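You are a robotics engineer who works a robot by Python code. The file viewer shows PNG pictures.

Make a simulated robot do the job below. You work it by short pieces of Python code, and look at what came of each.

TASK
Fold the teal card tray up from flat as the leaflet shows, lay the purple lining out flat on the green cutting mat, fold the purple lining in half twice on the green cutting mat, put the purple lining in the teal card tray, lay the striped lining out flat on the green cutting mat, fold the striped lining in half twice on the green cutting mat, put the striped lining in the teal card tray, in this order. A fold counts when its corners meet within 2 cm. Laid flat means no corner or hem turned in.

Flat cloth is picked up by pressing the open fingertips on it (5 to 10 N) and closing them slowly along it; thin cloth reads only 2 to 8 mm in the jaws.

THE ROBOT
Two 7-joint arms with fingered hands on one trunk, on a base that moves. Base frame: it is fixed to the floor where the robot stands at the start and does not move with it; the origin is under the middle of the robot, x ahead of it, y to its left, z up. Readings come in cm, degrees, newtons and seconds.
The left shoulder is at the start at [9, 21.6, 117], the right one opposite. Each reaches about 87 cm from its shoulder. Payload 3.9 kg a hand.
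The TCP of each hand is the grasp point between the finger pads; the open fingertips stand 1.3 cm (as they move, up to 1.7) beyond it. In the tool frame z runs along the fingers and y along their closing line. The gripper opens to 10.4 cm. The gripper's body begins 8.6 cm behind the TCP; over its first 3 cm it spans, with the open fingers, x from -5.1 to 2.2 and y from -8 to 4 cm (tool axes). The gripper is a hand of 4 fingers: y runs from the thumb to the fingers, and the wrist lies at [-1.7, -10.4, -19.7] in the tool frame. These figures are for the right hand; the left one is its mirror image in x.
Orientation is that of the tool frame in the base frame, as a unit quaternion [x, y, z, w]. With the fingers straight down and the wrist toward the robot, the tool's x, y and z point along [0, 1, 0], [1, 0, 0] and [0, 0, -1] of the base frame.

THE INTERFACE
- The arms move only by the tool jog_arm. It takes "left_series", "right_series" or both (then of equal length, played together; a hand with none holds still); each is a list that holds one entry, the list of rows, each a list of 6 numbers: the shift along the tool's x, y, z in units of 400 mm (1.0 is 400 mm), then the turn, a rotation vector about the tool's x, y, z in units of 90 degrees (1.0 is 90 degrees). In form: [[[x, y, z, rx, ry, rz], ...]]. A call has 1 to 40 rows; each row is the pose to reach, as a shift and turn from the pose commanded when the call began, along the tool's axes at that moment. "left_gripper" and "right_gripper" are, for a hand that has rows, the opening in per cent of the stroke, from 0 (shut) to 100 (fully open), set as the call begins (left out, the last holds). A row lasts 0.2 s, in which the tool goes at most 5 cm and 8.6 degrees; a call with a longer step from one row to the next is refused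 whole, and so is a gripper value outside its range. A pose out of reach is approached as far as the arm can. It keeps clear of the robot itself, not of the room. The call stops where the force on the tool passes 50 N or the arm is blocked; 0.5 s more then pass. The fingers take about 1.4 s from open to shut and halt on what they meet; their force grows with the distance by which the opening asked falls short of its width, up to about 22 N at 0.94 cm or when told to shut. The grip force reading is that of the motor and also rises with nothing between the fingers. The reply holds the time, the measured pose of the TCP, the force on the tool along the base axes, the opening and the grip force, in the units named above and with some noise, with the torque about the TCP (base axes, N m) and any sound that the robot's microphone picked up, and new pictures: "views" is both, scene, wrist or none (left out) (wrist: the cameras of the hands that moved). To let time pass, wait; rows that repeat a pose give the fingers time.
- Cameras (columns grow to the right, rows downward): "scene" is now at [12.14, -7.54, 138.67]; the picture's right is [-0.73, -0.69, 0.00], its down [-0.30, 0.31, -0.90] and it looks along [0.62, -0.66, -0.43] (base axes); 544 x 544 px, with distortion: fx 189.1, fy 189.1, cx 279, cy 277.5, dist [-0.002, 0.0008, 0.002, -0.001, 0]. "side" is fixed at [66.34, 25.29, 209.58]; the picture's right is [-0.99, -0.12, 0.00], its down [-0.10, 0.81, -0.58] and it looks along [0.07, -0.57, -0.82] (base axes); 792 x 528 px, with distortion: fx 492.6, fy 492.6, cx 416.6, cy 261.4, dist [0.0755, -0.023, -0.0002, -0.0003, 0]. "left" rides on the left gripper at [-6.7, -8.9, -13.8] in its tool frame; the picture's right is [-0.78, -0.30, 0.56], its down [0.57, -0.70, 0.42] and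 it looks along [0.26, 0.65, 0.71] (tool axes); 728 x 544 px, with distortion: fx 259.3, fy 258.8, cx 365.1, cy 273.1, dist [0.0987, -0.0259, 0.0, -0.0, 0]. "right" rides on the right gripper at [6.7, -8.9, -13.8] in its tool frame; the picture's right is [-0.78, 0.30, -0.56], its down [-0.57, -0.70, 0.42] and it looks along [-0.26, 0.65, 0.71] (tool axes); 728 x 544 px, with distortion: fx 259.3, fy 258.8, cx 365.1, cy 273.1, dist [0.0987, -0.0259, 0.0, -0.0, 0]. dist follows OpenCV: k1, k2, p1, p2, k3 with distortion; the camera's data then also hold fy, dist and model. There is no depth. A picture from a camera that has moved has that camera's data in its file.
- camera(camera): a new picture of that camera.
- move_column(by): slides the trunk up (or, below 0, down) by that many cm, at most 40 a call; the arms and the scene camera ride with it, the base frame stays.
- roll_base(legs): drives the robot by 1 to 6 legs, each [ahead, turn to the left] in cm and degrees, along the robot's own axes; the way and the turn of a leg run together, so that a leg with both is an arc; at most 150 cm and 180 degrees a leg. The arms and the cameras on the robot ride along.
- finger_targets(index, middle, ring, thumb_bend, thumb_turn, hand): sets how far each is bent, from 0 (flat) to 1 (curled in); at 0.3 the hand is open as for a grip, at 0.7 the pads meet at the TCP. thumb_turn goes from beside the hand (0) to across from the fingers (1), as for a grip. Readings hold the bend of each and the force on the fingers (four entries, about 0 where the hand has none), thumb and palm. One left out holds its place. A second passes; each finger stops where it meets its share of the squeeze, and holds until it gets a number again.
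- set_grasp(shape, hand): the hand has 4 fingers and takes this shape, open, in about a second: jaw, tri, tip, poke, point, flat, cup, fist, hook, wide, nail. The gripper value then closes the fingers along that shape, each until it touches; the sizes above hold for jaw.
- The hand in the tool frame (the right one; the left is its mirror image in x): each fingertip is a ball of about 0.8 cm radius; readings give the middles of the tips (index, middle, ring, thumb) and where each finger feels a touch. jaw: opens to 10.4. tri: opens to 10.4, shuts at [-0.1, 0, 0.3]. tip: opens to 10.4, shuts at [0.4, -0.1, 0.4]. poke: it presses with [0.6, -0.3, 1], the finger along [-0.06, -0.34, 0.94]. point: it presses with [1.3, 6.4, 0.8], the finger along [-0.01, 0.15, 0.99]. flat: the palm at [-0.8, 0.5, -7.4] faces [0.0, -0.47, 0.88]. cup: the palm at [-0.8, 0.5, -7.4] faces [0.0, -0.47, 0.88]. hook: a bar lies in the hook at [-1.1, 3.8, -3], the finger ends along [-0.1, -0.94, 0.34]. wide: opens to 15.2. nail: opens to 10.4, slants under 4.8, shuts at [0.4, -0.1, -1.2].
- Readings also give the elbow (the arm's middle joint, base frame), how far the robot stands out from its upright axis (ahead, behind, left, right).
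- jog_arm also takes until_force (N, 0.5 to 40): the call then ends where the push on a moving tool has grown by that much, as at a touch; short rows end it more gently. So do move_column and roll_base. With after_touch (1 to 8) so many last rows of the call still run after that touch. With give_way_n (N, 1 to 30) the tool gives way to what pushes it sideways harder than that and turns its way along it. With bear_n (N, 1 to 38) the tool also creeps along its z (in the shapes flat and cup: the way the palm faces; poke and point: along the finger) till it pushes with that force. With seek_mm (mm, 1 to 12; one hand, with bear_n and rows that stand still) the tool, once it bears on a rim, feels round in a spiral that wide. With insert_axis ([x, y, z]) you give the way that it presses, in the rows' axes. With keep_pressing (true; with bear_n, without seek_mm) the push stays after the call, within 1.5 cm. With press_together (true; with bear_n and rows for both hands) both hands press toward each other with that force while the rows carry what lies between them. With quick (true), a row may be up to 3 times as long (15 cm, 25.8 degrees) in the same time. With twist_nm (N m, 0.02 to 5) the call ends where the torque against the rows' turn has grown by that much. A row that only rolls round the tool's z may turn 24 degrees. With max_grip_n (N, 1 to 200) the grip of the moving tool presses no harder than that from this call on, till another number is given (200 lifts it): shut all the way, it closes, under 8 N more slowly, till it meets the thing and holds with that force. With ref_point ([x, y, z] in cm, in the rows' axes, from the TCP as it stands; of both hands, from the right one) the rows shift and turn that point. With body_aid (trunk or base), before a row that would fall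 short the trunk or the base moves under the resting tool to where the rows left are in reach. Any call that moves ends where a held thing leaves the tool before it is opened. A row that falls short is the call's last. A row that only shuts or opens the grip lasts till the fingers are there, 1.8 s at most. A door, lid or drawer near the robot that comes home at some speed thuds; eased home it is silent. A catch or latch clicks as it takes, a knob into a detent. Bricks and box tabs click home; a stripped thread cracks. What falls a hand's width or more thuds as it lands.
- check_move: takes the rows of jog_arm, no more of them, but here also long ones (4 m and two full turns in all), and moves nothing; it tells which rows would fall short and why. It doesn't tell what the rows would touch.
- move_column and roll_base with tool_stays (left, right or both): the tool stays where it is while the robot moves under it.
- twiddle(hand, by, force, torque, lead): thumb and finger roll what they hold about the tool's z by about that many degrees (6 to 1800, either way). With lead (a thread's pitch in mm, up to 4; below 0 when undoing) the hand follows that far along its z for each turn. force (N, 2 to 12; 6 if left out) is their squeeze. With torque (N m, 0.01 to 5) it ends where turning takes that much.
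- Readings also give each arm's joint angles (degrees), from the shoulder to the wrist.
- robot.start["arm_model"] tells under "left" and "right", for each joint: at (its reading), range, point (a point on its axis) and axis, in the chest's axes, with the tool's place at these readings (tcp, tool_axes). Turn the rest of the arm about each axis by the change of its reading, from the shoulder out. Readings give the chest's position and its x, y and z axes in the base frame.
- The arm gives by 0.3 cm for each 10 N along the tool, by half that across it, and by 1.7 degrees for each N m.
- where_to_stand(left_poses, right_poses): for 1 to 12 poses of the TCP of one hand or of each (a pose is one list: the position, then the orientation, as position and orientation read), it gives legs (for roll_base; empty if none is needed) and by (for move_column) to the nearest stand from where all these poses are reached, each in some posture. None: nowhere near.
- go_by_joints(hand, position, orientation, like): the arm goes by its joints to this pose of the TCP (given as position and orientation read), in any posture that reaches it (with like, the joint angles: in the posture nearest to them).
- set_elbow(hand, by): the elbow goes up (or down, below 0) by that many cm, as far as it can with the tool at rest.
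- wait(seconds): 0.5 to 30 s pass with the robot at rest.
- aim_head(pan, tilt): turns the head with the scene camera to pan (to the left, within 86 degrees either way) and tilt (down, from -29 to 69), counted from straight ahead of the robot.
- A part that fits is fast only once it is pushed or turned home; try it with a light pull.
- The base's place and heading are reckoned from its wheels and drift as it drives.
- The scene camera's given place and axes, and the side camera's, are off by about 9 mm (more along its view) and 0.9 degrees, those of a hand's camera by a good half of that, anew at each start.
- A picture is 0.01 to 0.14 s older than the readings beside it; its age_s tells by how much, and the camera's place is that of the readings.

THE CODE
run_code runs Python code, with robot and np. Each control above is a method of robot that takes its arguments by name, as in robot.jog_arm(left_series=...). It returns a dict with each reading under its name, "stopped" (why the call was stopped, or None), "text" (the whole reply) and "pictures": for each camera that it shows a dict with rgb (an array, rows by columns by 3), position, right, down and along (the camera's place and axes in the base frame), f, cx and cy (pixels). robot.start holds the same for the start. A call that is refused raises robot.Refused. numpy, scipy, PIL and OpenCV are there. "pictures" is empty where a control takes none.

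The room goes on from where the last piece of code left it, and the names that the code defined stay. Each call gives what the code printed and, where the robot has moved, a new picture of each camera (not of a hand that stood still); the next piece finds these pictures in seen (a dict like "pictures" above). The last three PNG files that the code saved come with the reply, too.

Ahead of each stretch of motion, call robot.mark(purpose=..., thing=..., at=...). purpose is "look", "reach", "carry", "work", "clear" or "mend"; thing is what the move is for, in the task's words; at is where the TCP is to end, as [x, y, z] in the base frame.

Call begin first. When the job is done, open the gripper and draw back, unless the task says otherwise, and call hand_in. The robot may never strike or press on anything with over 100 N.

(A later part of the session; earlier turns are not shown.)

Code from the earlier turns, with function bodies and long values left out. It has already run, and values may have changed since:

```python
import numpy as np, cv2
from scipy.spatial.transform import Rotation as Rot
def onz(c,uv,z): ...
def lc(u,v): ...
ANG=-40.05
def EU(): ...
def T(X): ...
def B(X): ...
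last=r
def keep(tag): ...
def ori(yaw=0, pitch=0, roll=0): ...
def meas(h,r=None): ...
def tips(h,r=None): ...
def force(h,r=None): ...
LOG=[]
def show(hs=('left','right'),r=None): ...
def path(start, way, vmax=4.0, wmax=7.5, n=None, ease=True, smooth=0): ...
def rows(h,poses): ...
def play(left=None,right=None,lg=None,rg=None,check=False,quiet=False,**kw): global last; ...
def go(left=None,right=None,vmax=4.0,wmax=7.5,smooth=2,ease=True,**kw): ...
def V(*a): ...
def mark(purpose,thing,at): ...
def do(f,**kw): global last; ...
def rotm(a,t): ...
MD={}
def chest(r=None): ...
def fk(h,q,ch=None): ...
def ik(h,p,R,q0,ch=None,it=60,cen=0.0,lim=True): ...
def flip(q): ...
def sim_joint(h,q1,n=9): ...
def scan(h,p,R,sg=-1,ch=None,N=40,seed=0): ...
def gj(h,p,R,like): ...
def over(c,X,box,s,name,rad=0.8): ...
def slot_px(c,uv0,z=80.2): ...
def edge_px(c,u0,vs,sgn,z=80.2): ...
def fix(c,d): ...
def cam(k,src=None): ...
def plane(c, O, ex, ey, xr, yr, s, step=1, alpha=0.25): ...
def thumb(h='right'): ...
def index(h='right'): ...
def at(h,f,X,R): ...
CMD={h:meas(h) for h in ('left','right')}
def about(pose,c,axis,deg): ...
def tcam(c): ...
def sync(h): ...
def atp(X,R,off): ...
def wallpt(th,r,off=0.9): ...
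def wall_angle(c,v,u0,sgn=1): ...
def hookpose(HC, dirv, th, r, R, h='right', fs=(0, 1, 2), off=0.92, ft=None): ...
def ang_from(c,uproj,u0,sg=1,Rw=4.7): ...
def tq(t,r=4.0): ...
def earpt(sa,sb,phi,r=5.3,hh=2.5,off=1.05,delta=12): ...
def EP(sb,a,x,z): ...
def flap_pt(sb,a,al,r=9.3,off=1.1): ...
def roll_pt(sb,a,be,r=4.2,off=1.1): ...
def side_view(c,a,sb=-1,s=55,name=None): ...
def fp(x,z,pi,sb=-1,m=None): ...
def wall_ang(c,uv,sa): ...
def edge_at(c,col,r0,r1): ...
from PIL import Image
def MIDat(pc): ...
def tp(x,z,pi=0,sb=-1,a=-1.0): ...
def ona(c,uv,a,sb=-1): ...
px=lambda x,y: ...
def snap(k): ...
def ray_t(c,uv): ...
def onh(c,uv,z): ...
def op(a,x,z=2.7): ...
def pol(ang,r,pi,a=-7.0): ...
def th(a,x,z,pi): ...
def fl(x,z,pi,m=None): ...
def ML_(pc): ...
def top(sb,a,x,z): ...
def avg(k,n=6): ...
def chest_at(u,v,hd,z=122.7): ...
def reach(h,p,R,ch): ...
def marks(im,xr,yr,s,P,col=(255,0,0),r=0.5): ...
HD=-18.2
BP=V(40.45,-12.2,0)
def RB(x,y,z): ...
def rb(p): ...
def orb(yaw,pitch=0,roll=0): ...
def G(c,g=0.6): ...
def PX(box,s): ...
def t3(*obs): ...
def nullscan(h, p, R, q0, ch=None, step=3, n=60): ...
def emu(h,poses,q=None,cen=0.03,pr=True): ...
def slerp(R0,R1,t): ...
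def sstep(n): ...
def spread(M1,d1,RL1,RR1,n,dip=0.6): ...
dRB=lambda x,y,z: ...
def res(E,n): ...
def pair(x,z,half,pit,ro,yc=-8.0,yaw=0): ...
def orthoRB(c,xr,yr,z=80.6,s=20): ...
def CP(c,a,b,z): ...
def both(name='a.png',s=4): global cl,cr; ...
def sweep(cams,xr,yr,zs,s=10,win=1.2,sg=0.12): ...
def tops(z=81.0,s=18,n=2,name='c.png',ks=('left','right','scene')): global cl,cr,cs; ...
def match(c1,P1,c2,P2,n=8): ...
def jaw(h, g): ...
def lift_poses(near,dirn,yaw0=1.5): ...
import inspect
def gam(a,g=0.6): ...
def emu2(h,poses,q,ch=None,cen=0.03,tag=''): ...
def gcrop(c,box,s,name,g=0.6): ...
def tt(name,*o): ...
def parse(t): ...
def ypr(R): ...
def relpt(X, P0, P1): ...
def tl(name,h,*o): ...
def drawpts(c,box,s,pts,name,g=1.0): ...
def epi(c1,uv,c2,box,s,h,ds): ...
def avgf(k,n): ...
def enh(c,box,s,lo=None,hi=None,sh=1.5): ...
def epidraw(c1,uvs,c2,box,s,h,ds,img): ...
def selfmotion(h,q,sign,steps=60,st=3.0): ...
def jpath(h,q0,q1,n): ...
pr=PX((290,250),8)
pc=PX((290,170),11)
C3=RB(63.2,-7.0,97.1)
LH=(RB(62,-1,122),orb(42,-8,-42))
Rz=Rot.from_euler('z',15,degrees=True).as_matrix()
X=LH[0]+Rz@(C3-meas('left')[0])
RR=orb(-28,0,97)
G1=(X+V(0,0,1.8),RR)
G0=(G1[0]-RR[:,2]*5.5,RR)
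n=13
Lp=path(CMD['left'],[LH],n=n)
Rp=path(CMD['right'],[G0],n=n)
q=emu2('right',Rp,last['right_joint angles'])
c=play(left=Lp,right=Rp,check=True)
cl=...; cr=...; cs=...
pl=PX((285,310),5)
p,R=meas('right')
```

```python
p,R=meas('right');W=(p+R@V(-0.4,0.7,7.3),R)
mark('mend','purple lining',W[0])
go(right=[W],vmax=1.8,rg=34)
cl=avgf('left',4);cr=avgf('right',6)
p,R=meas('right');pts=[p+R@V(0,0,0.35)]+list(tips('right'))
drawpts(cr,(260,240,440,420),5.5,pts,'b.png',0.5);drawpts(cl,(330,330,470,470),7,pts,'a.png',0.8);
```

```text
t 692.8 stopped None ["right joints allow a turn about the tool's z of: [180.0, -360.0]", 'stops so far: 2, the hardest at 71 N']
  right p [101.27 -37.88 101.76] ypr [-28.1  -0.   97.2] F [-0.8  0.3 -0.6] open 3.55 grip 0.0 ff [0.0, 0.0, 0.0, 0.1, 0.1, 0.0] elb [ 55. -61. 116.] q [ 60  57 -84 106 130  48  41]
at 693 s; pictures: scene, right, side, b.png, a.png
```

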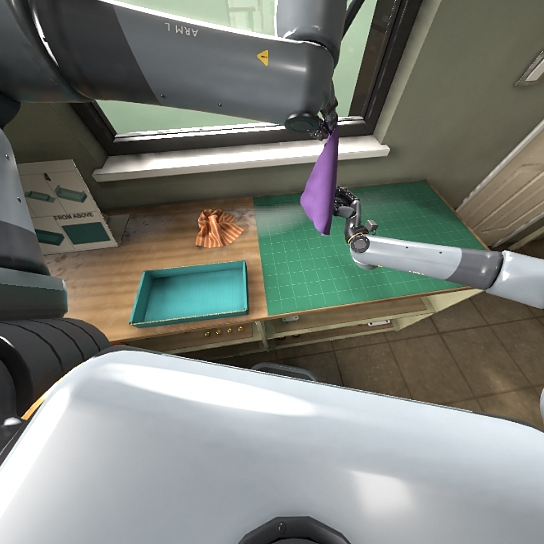

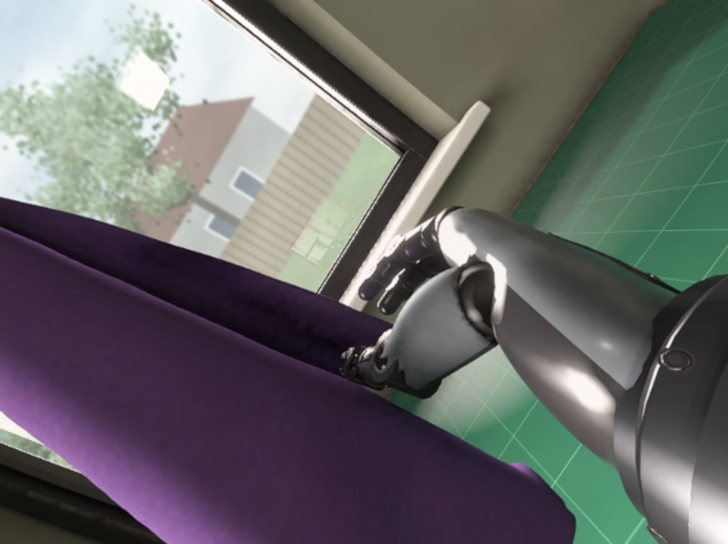

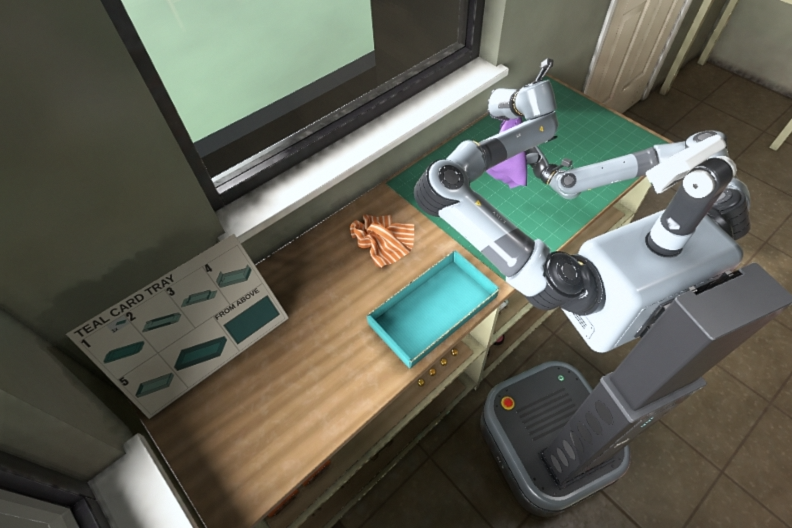

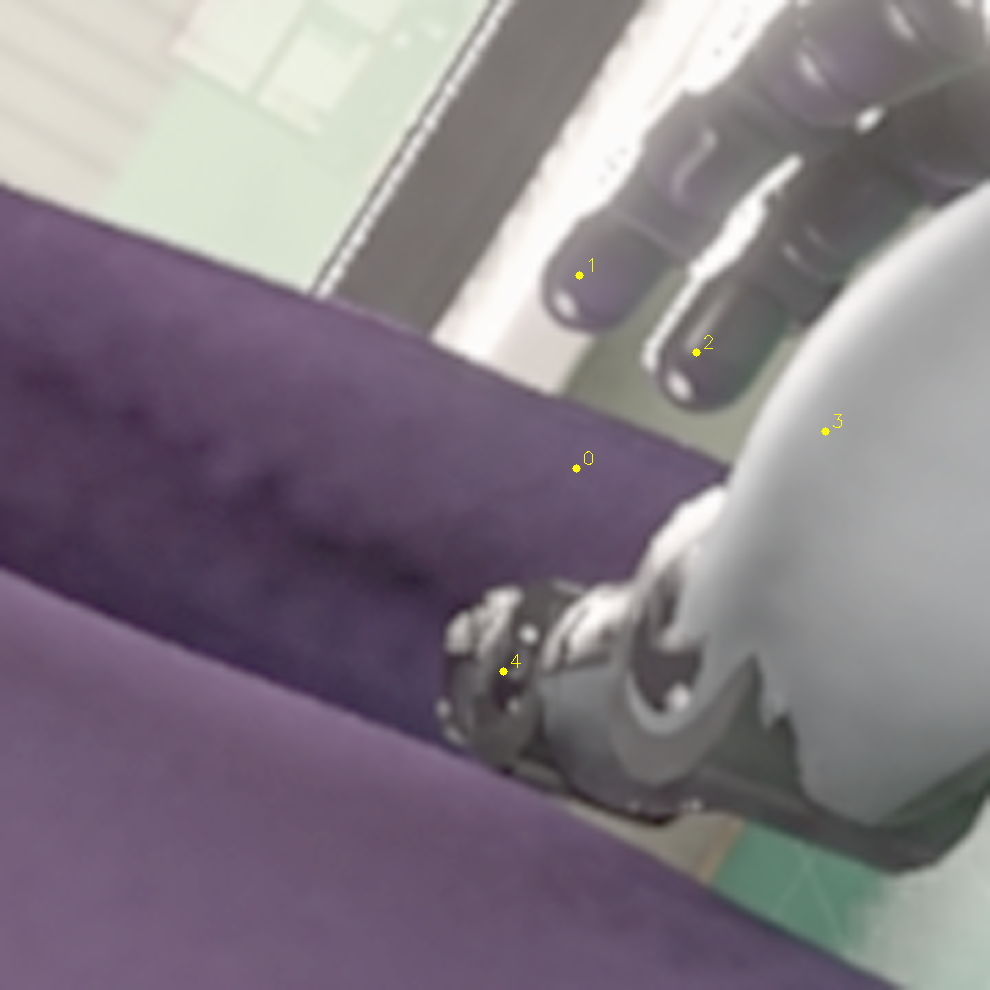

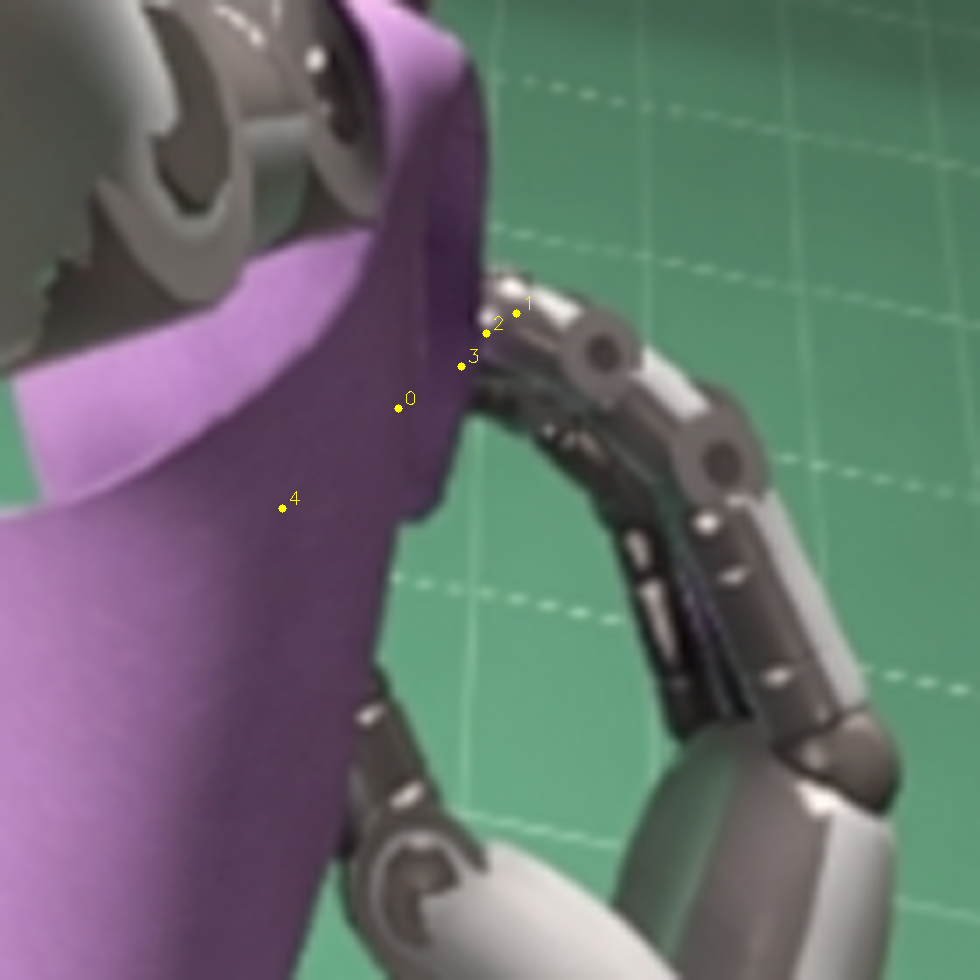

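```python
p,R=CMD['right'];W=(p+R@V(0,0,0.6),R)
play(right=[W]*9,rg=0,max_grip_n=7.5)
print(last['right_fingertips'])
cl=avgf('left',3);cr=avgf('right',4)
p,R=meas('right');pts=[p+R@V(0,0,0.35)]+list(tips('right'))
drawpts(cr,(260,240,440,420),5.5,pts,'b.png',0.5);drawpts(cl,(330,330,470,470),7,pts,'a.png',0.8);
print(np.linalg.norm(p-meas('left')[0]))
```

```text
t 695.4 stopped None ["right joints allow a turn about the tool's z of: [180.0, -360.0]", 'stops so far: 2, the hardest at 71 N']
  right p [101.71 -37.5  101.86] ypr [-28.1  -0.   97.1] F [-0.3  0.4 -0.4] open 0.0 grip 7.7 ff [0.0, 0.0, 0.0, 0.0, 0.1, 0.0] elb [ 56. -60. 116.] q [ 60  56 -84 106 131  48  41]
[[0.65, 0.42, 0.39], [-1.12, 0.41, 0.42], [-2.86, 0.08, 0.09], [0.03, -0.99, 0.59]]
20.575568035901227
at 697 s; pictures: scene, right, side, b.png, a.png
```

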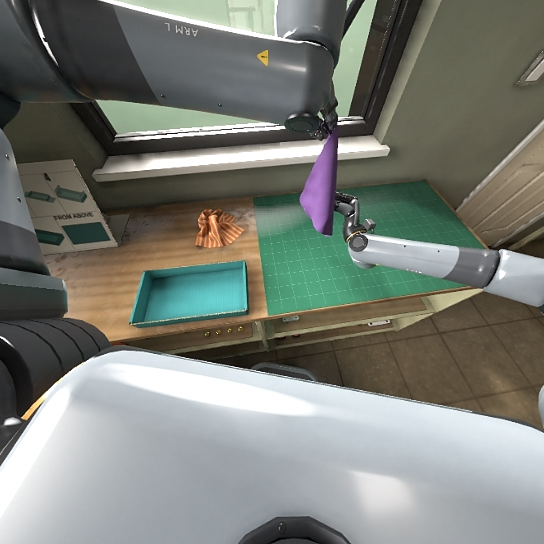

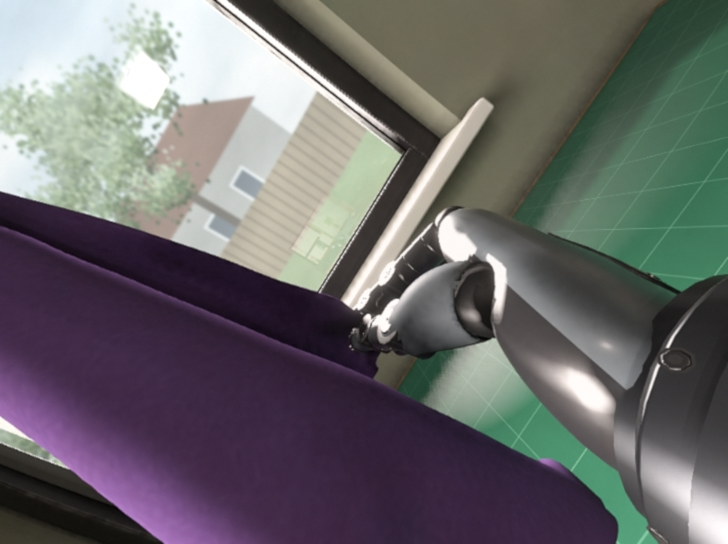

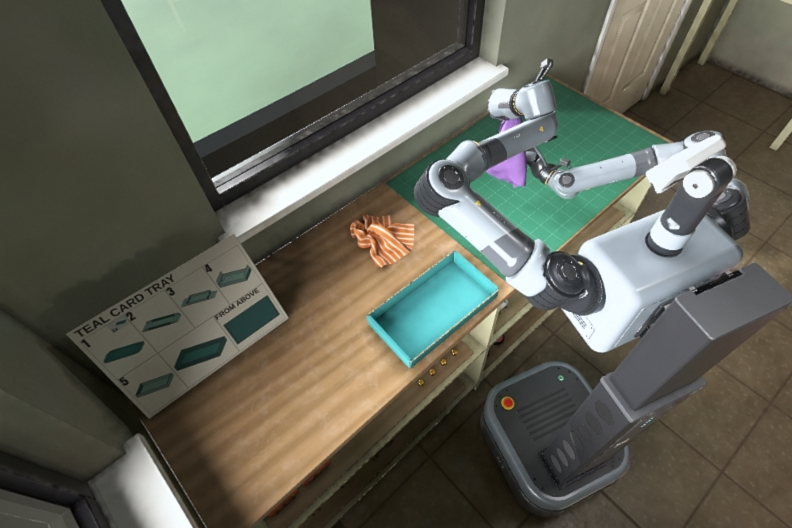

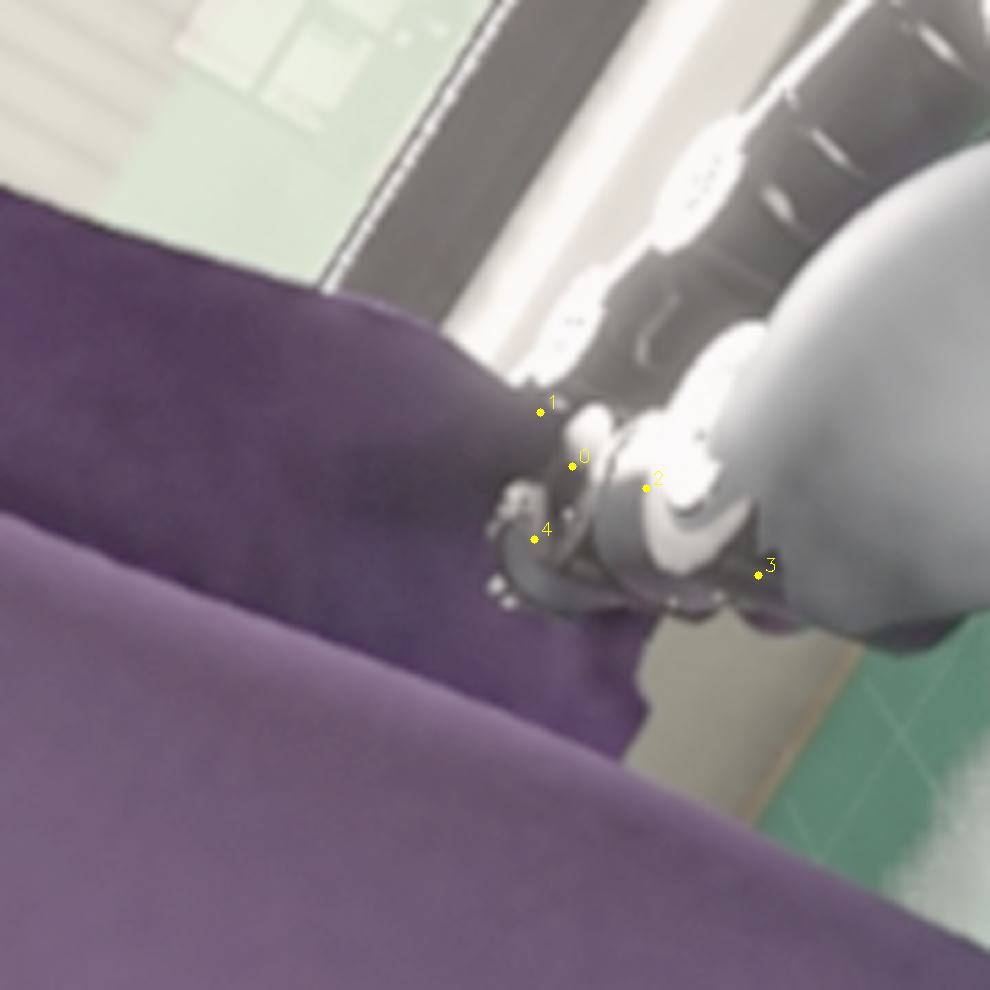

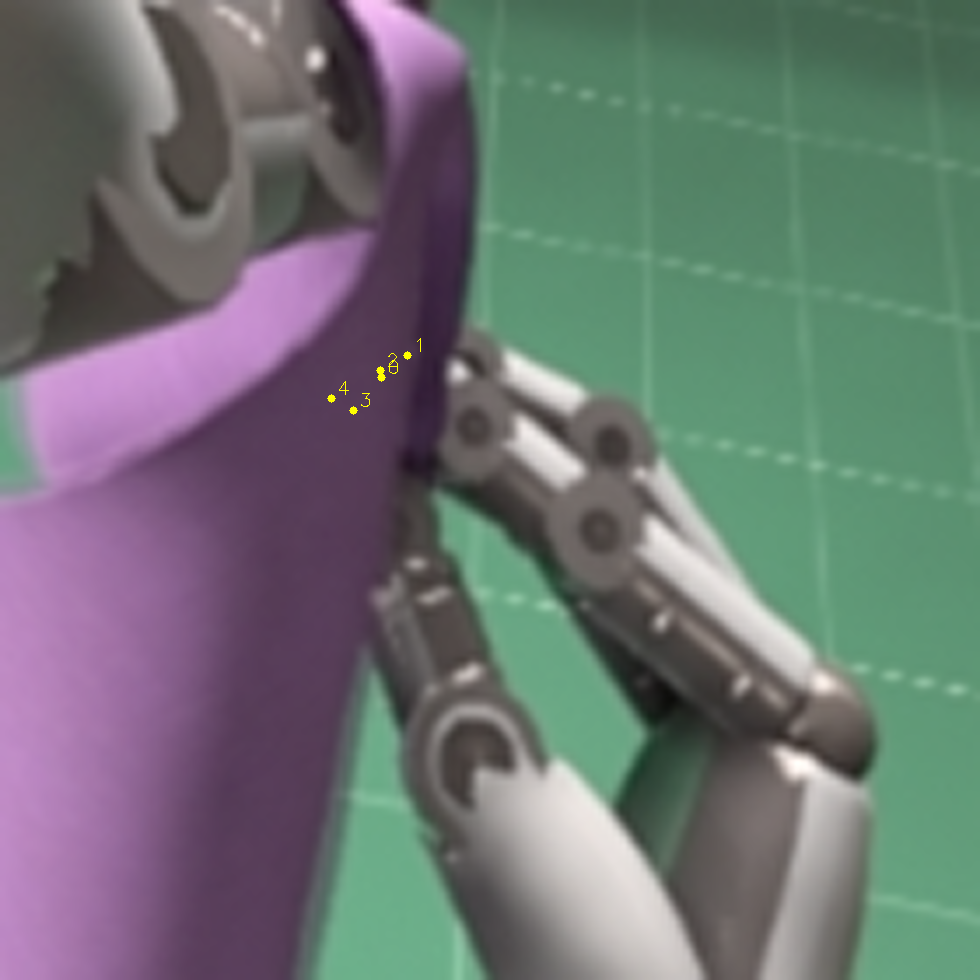

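```python
c0,Rc0=chest()
def chAt(u,v,hd,z=122.0): return (V(u,v,z),Rot.from_euler('z',hd,degrees=True).as_matrix())
def best(h,p,R,ch,q0s):
    out=[]
    for q0_ in q0s:
        q,e,pts=ik(h,p,R,q0_,ch,it=60,cen=0.02)
        mg=min(np.min(q-MD[h]['rng'][:,0]),np.min(MD[h]['rng'][:,1]-q))
        out.append((e,q,mg,pts[3],pts[-1]))
    return out
seed=[[55,55,-105,110,-40,-70,140]]
for base in ((27.2,-7.8,-18.2),(22.5,-6.3,-18.2),(27,-12,0),(22,-12,0),(27,-26,0),(22,-26,0),(25,-18,-8)):
    ch=chAt(*base);print(base)
    for nm,u,z,pit,half,vc,ro in (('oh1',70.3,80,48,10.3,-30,10),('end1',95,83,0,10.3,-30,10),('oh2',70.3,80,48,5,-26,22),('end2',95,83,0,5,-26,22)):
        s='   '+nm
        for h,sg in (('left',1),('right',-1)):
            e,q,mg,el,wr=best(h,V(u,vc+sg*half,z),ori(0,pit,-sg*ro),ch,seed)[0]
            s+=f' | {h[0]} e{e:.1f} m{mg:.0f} {q.round().astype(int)} elb{el.round().astype(int)}'
        print(s)
```

```text
(27.2, -7.8, -18.2)
   oh1 | l e0.0 m16 [ 29  27 -98  91 -52 -99 127] elb[58 16 99] | r e0.1 m1 [  44   65 -105   90  -86  -58  171] elb[ 35 -58 113]
   end1 | l e0.0 m52 [ 68  43 -95  84  34 -50 108] elb[ 70  14 116] | r e0.0 m6 [  86   27 -141   47   22   15  129] elb[ 55 -44 120]
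   oh2 | l e0.0 m25 [ 30  31 -99  91 -58 -90 137] elb[ 59  17 100] | r e1.9 m1 [  45   58 -105   90  -90  -57  171] elb[ 37 -57 111]
   end2 | l e0.0 m52 [ 65  45 -95  85  26 -39 119] elb[ 70  16 115] | r e0.0 m19 [  82   25 -128   49   17   15  134] elb[ 55 -44 119]
(22.5, -6.3, -18.2)
   oh1 | l e0.0 m21 [ 34  27 -96  86 -47 -94 129] elb[ 55  16 100] | r e1.8 m1 [ 44  62 -99  82 -88 -52 171] elb[ 31 -56 112]
   end1 | l e0.0 m49 [ 72  35 -98  70  43 -44 101] elb[ 66  12 116] | r e12.5 m1 [  85   18 -146   31   50   29  127] elb[ 51 -39 119]
   oh2 | l e0.0 m30 [ 34  31 -97  86 -54 -85 140] elb[ 56  18 101] | r e4.0 m1 [  48   55 -104   83  -91  -53  171] elb[ 35 -54 111]
   end2 | l e0.0 m48 [ 70  38 -99  71  36 -32 114] elb[ 66  13 116] | r e5.0 m1 [  79   13 -146   23   43   32  134] elb[ 51 -37 115]
(27, -12, 0)
   oh1 | l e0.0 m28 [  35   21 -103   87  -55  -87  127] elb[51 17 99] | r e0.0 m6 [  32   77 -106  100  -78  -74  166] elb[ 43 -61 115]
   end1 | l e0.0 m42 [ 74  19 -98  66  43 -44  95] elb[ 64  11 115] | r e0.0 m17 [  83   59 -130   78   21   -3  117] elb[ 59 -52 124]
   oh2 | l e0.0 m34 [  36   25 -103   87  -61  -78  138] elb[ 52  18 100] | r e0.0 m4 [  34   69 -105   99  -82  -71  168] elb[ 46 -59 112]
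   end2 | l e0.0 m45 [  73   22 -100   67   38  -31  106] elb[ 64  12 115] | r e0.0 m30 [  76   56 -117   77   11   -2  130] elb[ 59 -51 121]
(22, -12, 0)
   oh1 | l e0.0 m33 [  39   21 -101   83  -51  -82  129] elb[ 48  16 100] | r e0.0 m5 [  35   74 -103   95  -76  -68  167] elb[ 40 -60 114]
   end1 | l e0.0 m32 [  77    9 -100   45   58  -36   81] elb[ 58   5 115] | r e0.0 m11 [  83   48 -136   60   20    7  128] elb[ 56 -48 123]
   oh2 | l e0.0 m31 [  40   25 -101   82  -59  -73  141] elb[ 48  18 101] | r e0.0 m1 [  36   66 -102   94  -81  -66  171] elb[ 42 -58 112]
   end2 | l e0.0 m35 [  78   12 -107   48   60  -22   93] elb[ 59   7 115] | r e0.0 m25 [  77   46 -122   59   11    8  137] elb[ 56 -47 120]
(27, -26, 0)
   oh1 | l e0.0 m32 [  33   46 -103  101  -63  -83  136] elb[ 49  14 104] | r e0.0 m27 [  32   59 -104  104  -68  -79  145] elb[ 47 -71 108]
   end1 | l e0.0 m41 [  76   41 -106   82   39  -34   99] elb[ 63   7 119] | r e0.0 m34 [  79   50 -113   85   37  -25  101] elb[ 61 -63 122]
   oh2 | l e0.0 m23 [  34   49 -104   98  -71  -74  149] elb[ 49  15 105] | r e0.0 m23 [  34   49 -104   98  -71  -74  149] elb[ 49 -67 105]
   end2 | l e0.0 m38 [  75   43 -109   80   30  -20  114] elb[ 62   8 119] | r e0.0 m38 [  75   43 -109   80   30  -20  114] elb[ 62 -60 119]
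(22, -26, 0)
   oh1 | l e0.0 m34 [  37   45 -101   96  -59  -78  138] elb[ 46  13 105] | r e0.0 m25 [  36   58 -102   99  -65  -74  147] elb[ 44 -70 108]
   end1 | l e0.0 m36 [  80   32 -111   67   53  -26   91] elb[ 59   2 119] | r e0.0 m25 [  84   40 -122   71   53  -16   95] elb[ 58 -58 122]
   oh2 | l e0.0 m20 [  38   48 -101   93  -69  -69  152] elb[ 46  14 106] | r e0.0 m20 [  38   48 -101   93  -69  -69  152] elb[ 46 -66 106]
   end2 | l e0.0 m26 [  82   33 -121   65   44   -9  113] elb[ 59   2 120] | r e0.0 m26 [  82   33 -121   65   44   -9  113] elb[ 59 -54 120]
(25, -18, -8)
   oh1 | l e0.0 m26 [  32   38 -101   97  -57  -89  132] elb[ 52  15 102] | r e0.0 m17 [  38   63 -104   98  -74  -67  155] elb[ 40 -66 111]
   end1 | l e0.0 m45 [  73   40 -102   80   39  -39  101] elb[ 65   9 118] | r e0.0 m12 [  89   35 -135   68   47   -4  105] elb[ 58 -52 124]
   oh2 | l e0.0 m28 [  33   42 -101   95  -64  -80  144] elb[ 53  17 103] | r e0.0 m12 [  39   54 -104   95  -78  -64  160] elb[ 42 -63 108]
   end2 | l e0.0 m43 [  72   43 -104   79   31  -26  114] elb[ 64  11 117] | r e0.0 m21 [  84   32 -126   65   34   -2  120] elb[ 58 -51 121]
at 697 s; pictures: none, as the robot has not moved
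```

```python
print([l for l in robot.start['text'].split('\n') if 'stands' in l])
so=np.array([parse(t)['stands out'] for t in LOG if 'stands out' in parse(t)]);print(so.min(0))
sd=avgf('side',6);gcrop(sd,(400,270,700,528),4,'a.png',0.7)
for uv in ((485,395),(497,372),(540,361),(562,372),(630,462),(620,478),(565,516),(545,510),(487,420)):
    print(uv,[rb(T(onz(sd,uv,z)))[:2].round() for z in (15,25,35)])
```

```text
['stands out: [68.3, 23.7, 36.9, 63.8]']
[51.1 23.5 30.  28.6]
(485, 395) [array([24., 14.]), array([22., 16.]), array([19., 19.])]
(497, 372) [array([31.,  4.]), array([28.,  8.]), array([25., 11.])]
(540, 361) [array([ 28., -15.]), array([ 25., -10.]), array([22., -6.])]
(562, 372) [array([ 20., -20.]), array([ 17., -16.]), array([ 15., -11.])]
(630, 462) [array([-19., -23.]), array([-20., -18.]), array([-20., -13.])]
(620, 478) [array([-22., -16.]), array([-23., -11.]), array([-23.,  -7.])]
(565, 516) [array([-24.,  10.]), array([-25.,  13.]), array([-25.,  16.])]
(545, 510) [array([-20.,  15.]), array([-20.,  18.]), array([-21.,  20.])]
(487, 420) [array([15., 18.]), array([13., 20.]), array([11., 23.])]
at 697 s; pictures: a.png
```

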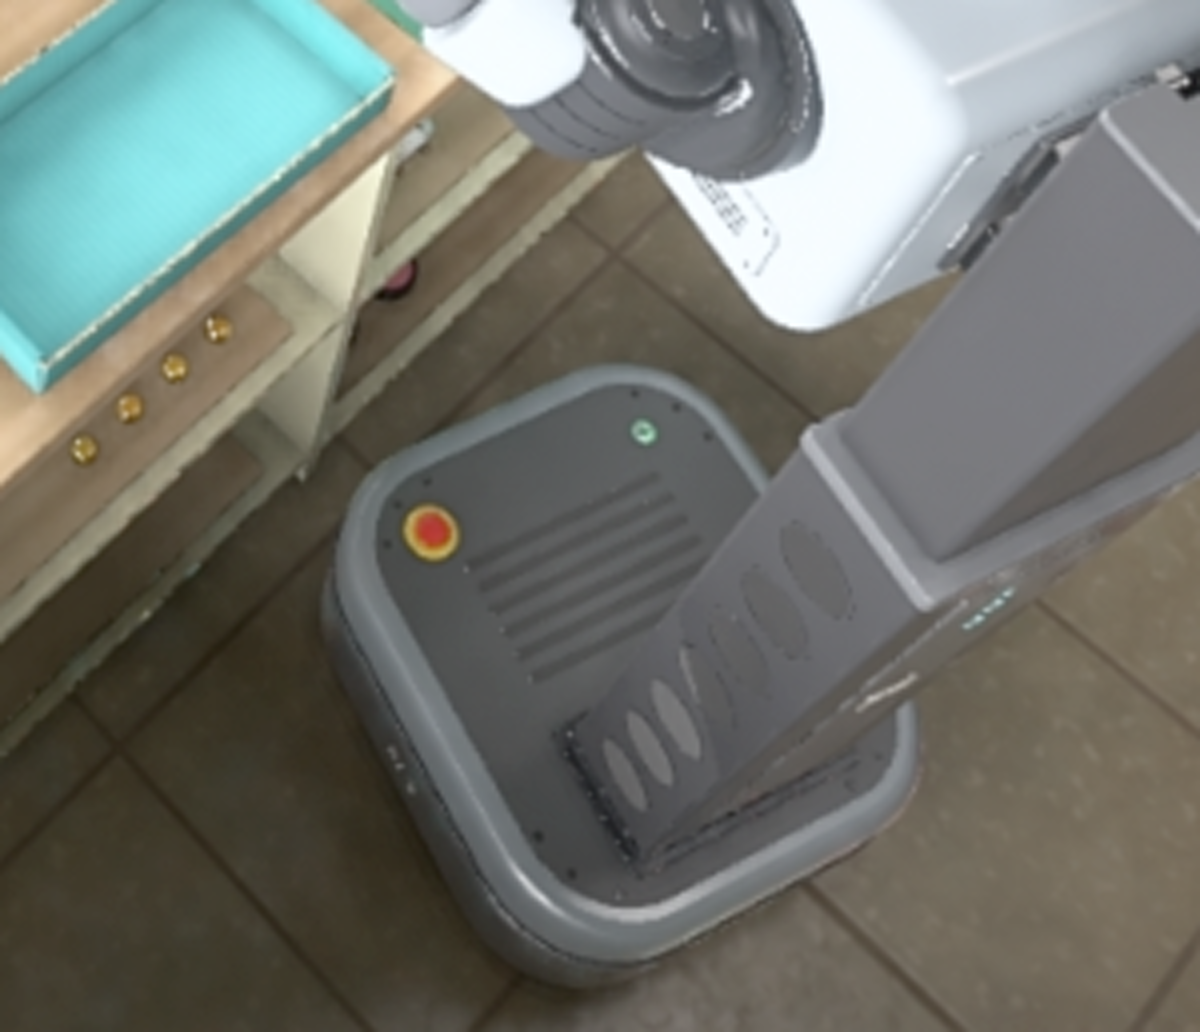

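```python
n=28
TL,TRr=pair(66,113,10.2,20,25,yc=-3)
L_,R_=spread((TL[0]+TRr[0])/2,TL[0]-TRr[0],TL[1],TRr[1],n,dip=0.8)
Ro=path(CMD['right'],[(CMD['right'][0],orb(12,5,70)),(CMD['right'][0],TRr[1])],n=n)
R_=[(a[0],b[1]) for a,b in zip(R_,Ro)]
emu2('right',R_,last['right_joint angles']);emu2('left',L_,last['left_joint angles'])
print([tuple(rb(p).round().astype(int).tolist()) for p,_ in L_[::4]]);print([tuple(rb(p).round().astype(int).tolist()) for p,_ in R_[::4]])
c=play(left=L_,right=R_,check=True)
```

```text
right end [ 92.  82. -98. 117.  34. -26. 103.] maxstep 13 err 0.0 margin 27 elb [ 49. -63. 131.]
 left end [ 72.  71. -72. 117.  36. -42.  94.] maxstep 2 err 0.0 margin 23 elb [ 81.  21. 125.]
[(62, -1, 122), (62, 1, 121), (63, 2, 120), (64, 4, 119), (64, 6, 117), (65, 7, 115), (66, 7, 114)]
[(66, -5, 102), (66, -7, 103), (66, -8, 104), (66, -10, 106), (66, -12, 108), (66, -13, 110), (66, -13, 112)]
every row is in reach
left fingertips at the last pose, as now bent (base frame): [[63.4, -88.6, 112.8], [64.9, -88.0, 112.1], [66.4, -87.0, 111.7], [63.6, -87.4, 112.2]]
right fingertips at the last pose, as now bent (base frame): [[47.4, -98.1, 113.1], [46.2, -99.2, 112.3], [44.6, -100.0, 111.8], [46.3, -97.5, 112.3]]
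at 697 s; pictures: scene, side
```

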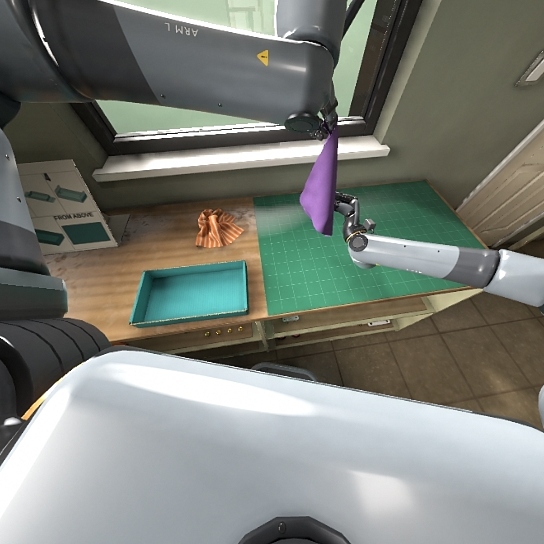

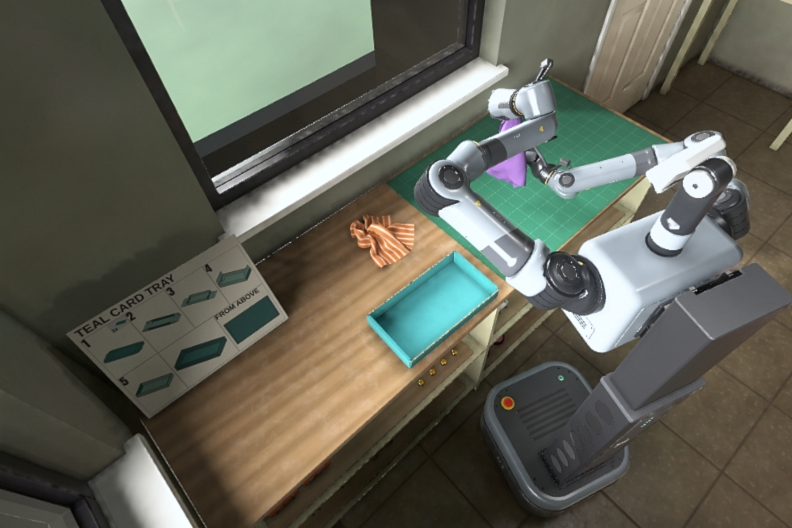

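```python
mark('mend','purple lining',TRr[0])
play(left=[CMD['left']]+L_,right=[CMD['right']]+R_,lg=0,rg=0,max_grip_n=11)
cl=avgf('left',3);cr=avgf('right',3);cs=avgf('scene',4)
gcrop(cs,(250,110,410,280),6,'c.png',0.6)
Image.fromarray(np.hstack([gcrop(cl,(250,230,530,544),2.8,None,0.8),gcrop(cr,(200,230,480,544),2.8,None,0.6)])).save('a.png')
```

```text
t 703.3 stopped None ["left joints allow a turn about the tool's z of: [360.0, -120.0]", "right joints allow a turn about the tool's z of: [160.0, -360.0]", 'stops so far: 2, the hardest at 71 N']
  left p [105.66 -26.06 112.81] ypr [ -0.1  19.6 -25.1] F [-0.3 -1.5  0. ] open 0.0 grip 10.6 ff [0.0, 0.0, 0.1, 0.0, 0.0, 0.0] elb [ 80.  20. 131.] q [ 92  74 -97 115  32 -33 108]
  right p [ 98.87 -45.07 113.08] ypr [-0.3 20.  25.2] F [ 0.5  0.5 -0.2] open 0.0 grip 10.6 ff [0.0, 0.0, 0.1, 0.1, 0.1, 0.0] elb [ 49. -63. 132.] q [  93   82 -100  117   32  -26  106]
at 704 s; pictures: scene, right, left, side, c.png, a.png
```

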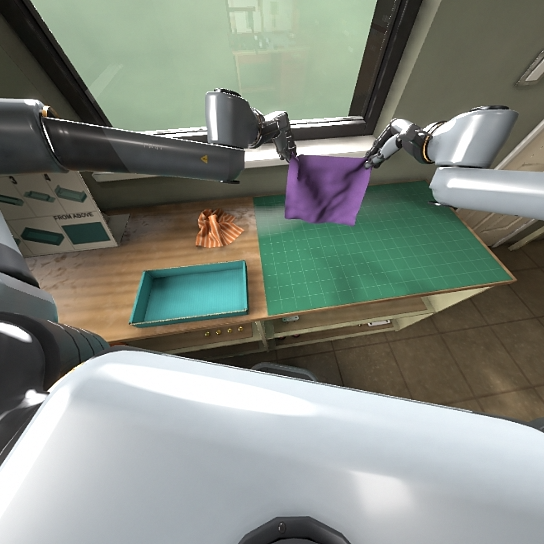

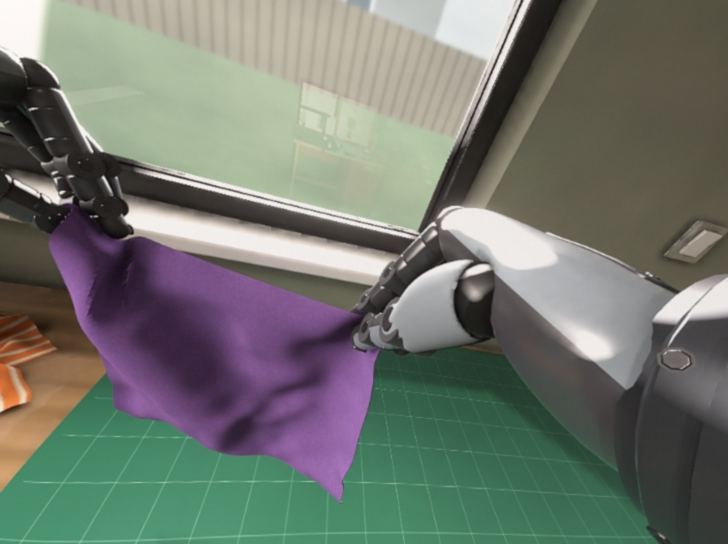

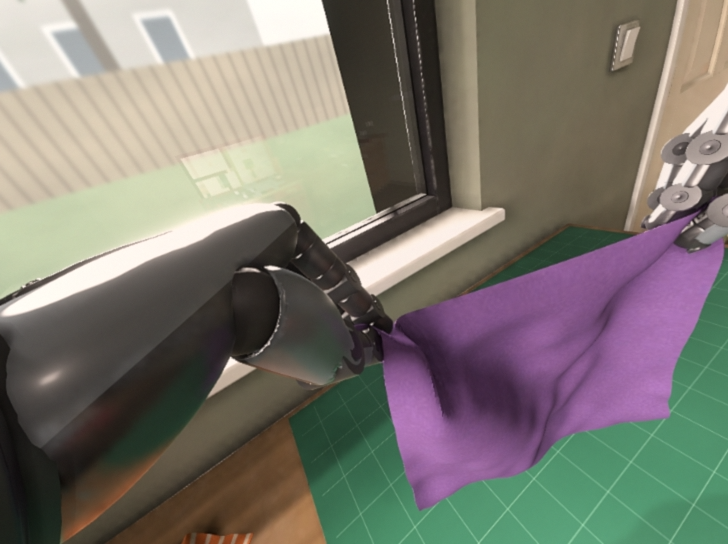

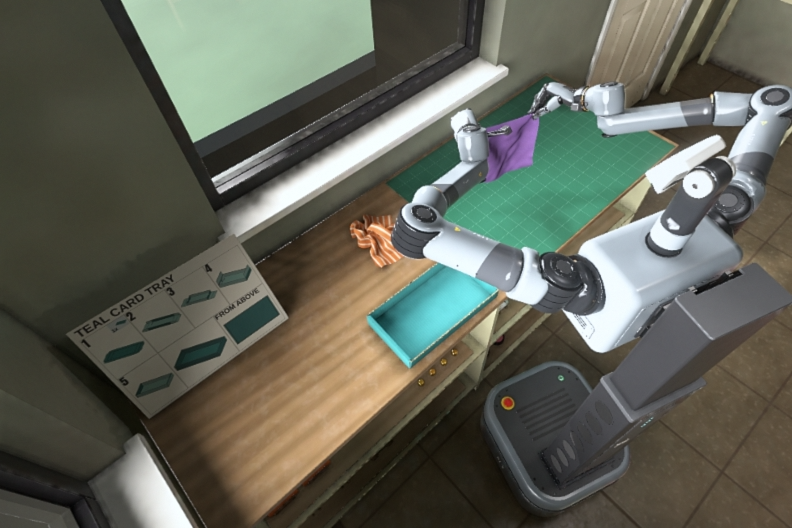

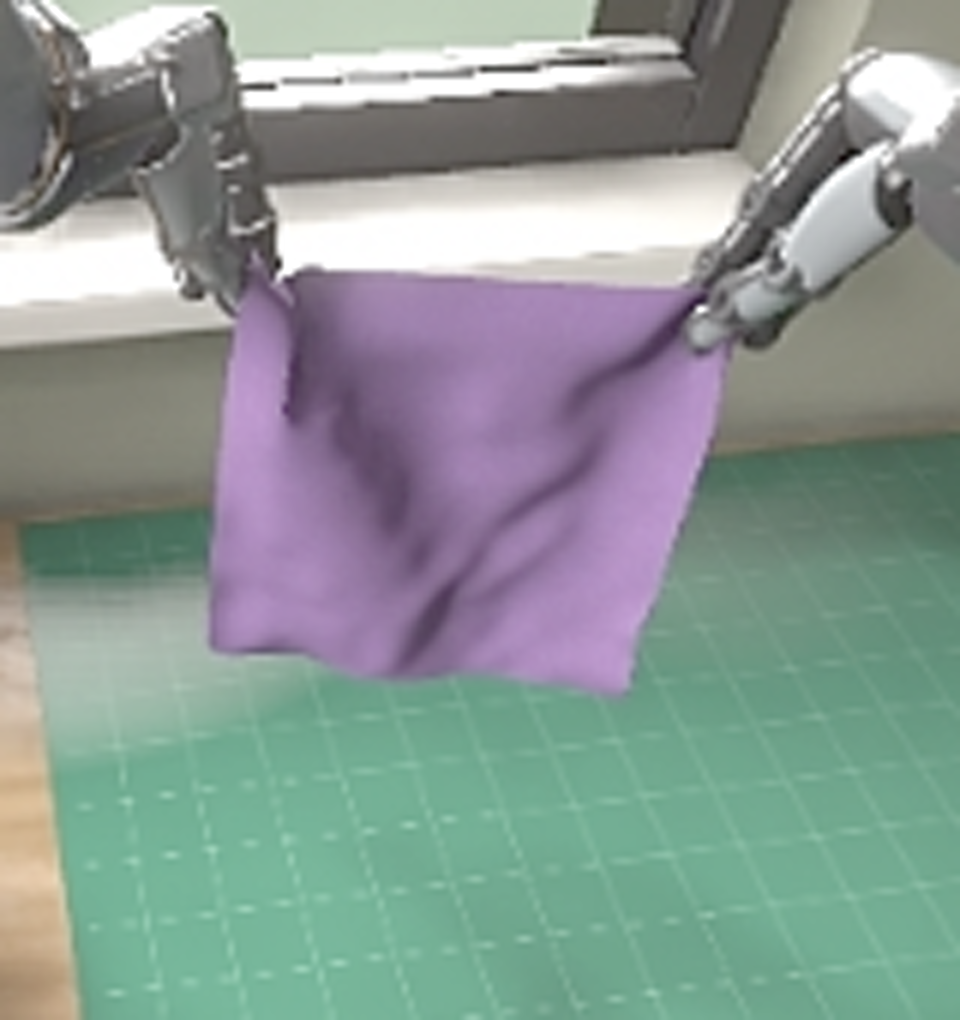

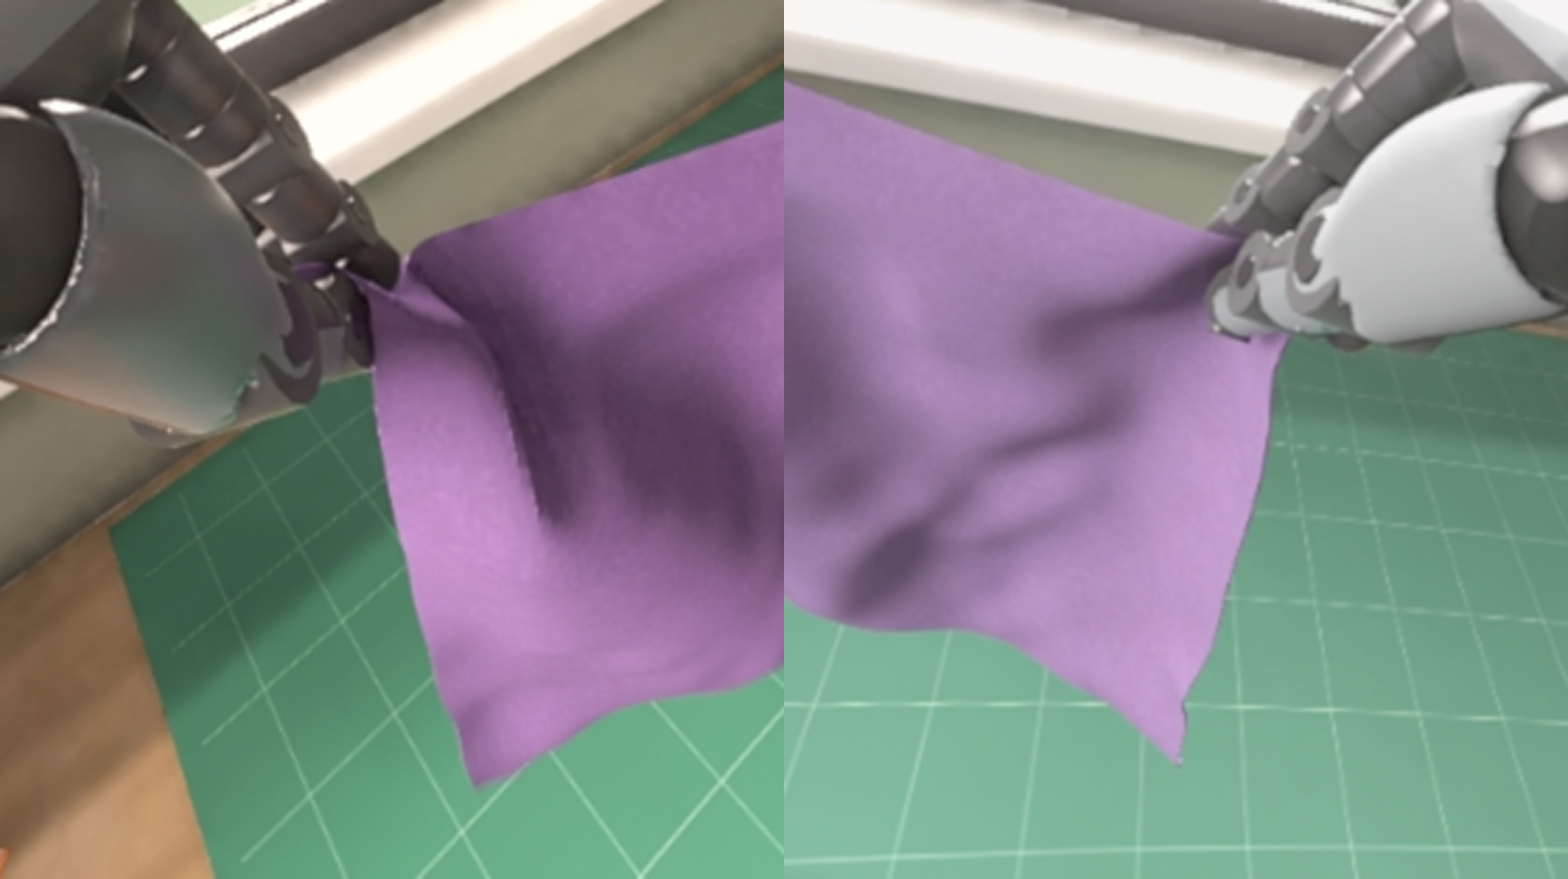

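```python
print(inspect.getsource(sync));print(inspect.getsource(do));print(BP,HD)
mark('carry','purple lining',V(93,-25.5,113))
r=do('roll_base',legs=[[-5,66],[-11.5,0],[-1,-47.8]]);print(r['stopped'])
xy=r['robot x, y, heading'];print(T(V(xy[0],xy[1],0)),xy[2]-ANG)
BP=T(V(xy[0],xy[1],0))[:2];HD=xy[2]-ANG
sync();show()
```

```text
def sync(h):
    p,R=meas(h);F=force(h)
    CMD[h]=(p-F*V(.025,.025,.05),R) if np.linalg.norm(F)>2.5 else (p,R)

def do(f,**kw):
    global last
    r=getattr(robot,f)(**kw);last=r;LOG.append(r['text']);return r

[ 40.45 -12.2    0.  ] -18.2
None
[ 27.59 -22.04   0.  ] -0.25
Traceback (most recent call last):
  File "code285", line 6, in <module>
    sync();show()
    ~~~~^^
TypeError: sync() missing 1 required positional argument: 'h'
at 711 s; pictures: scene, right, left, side
```

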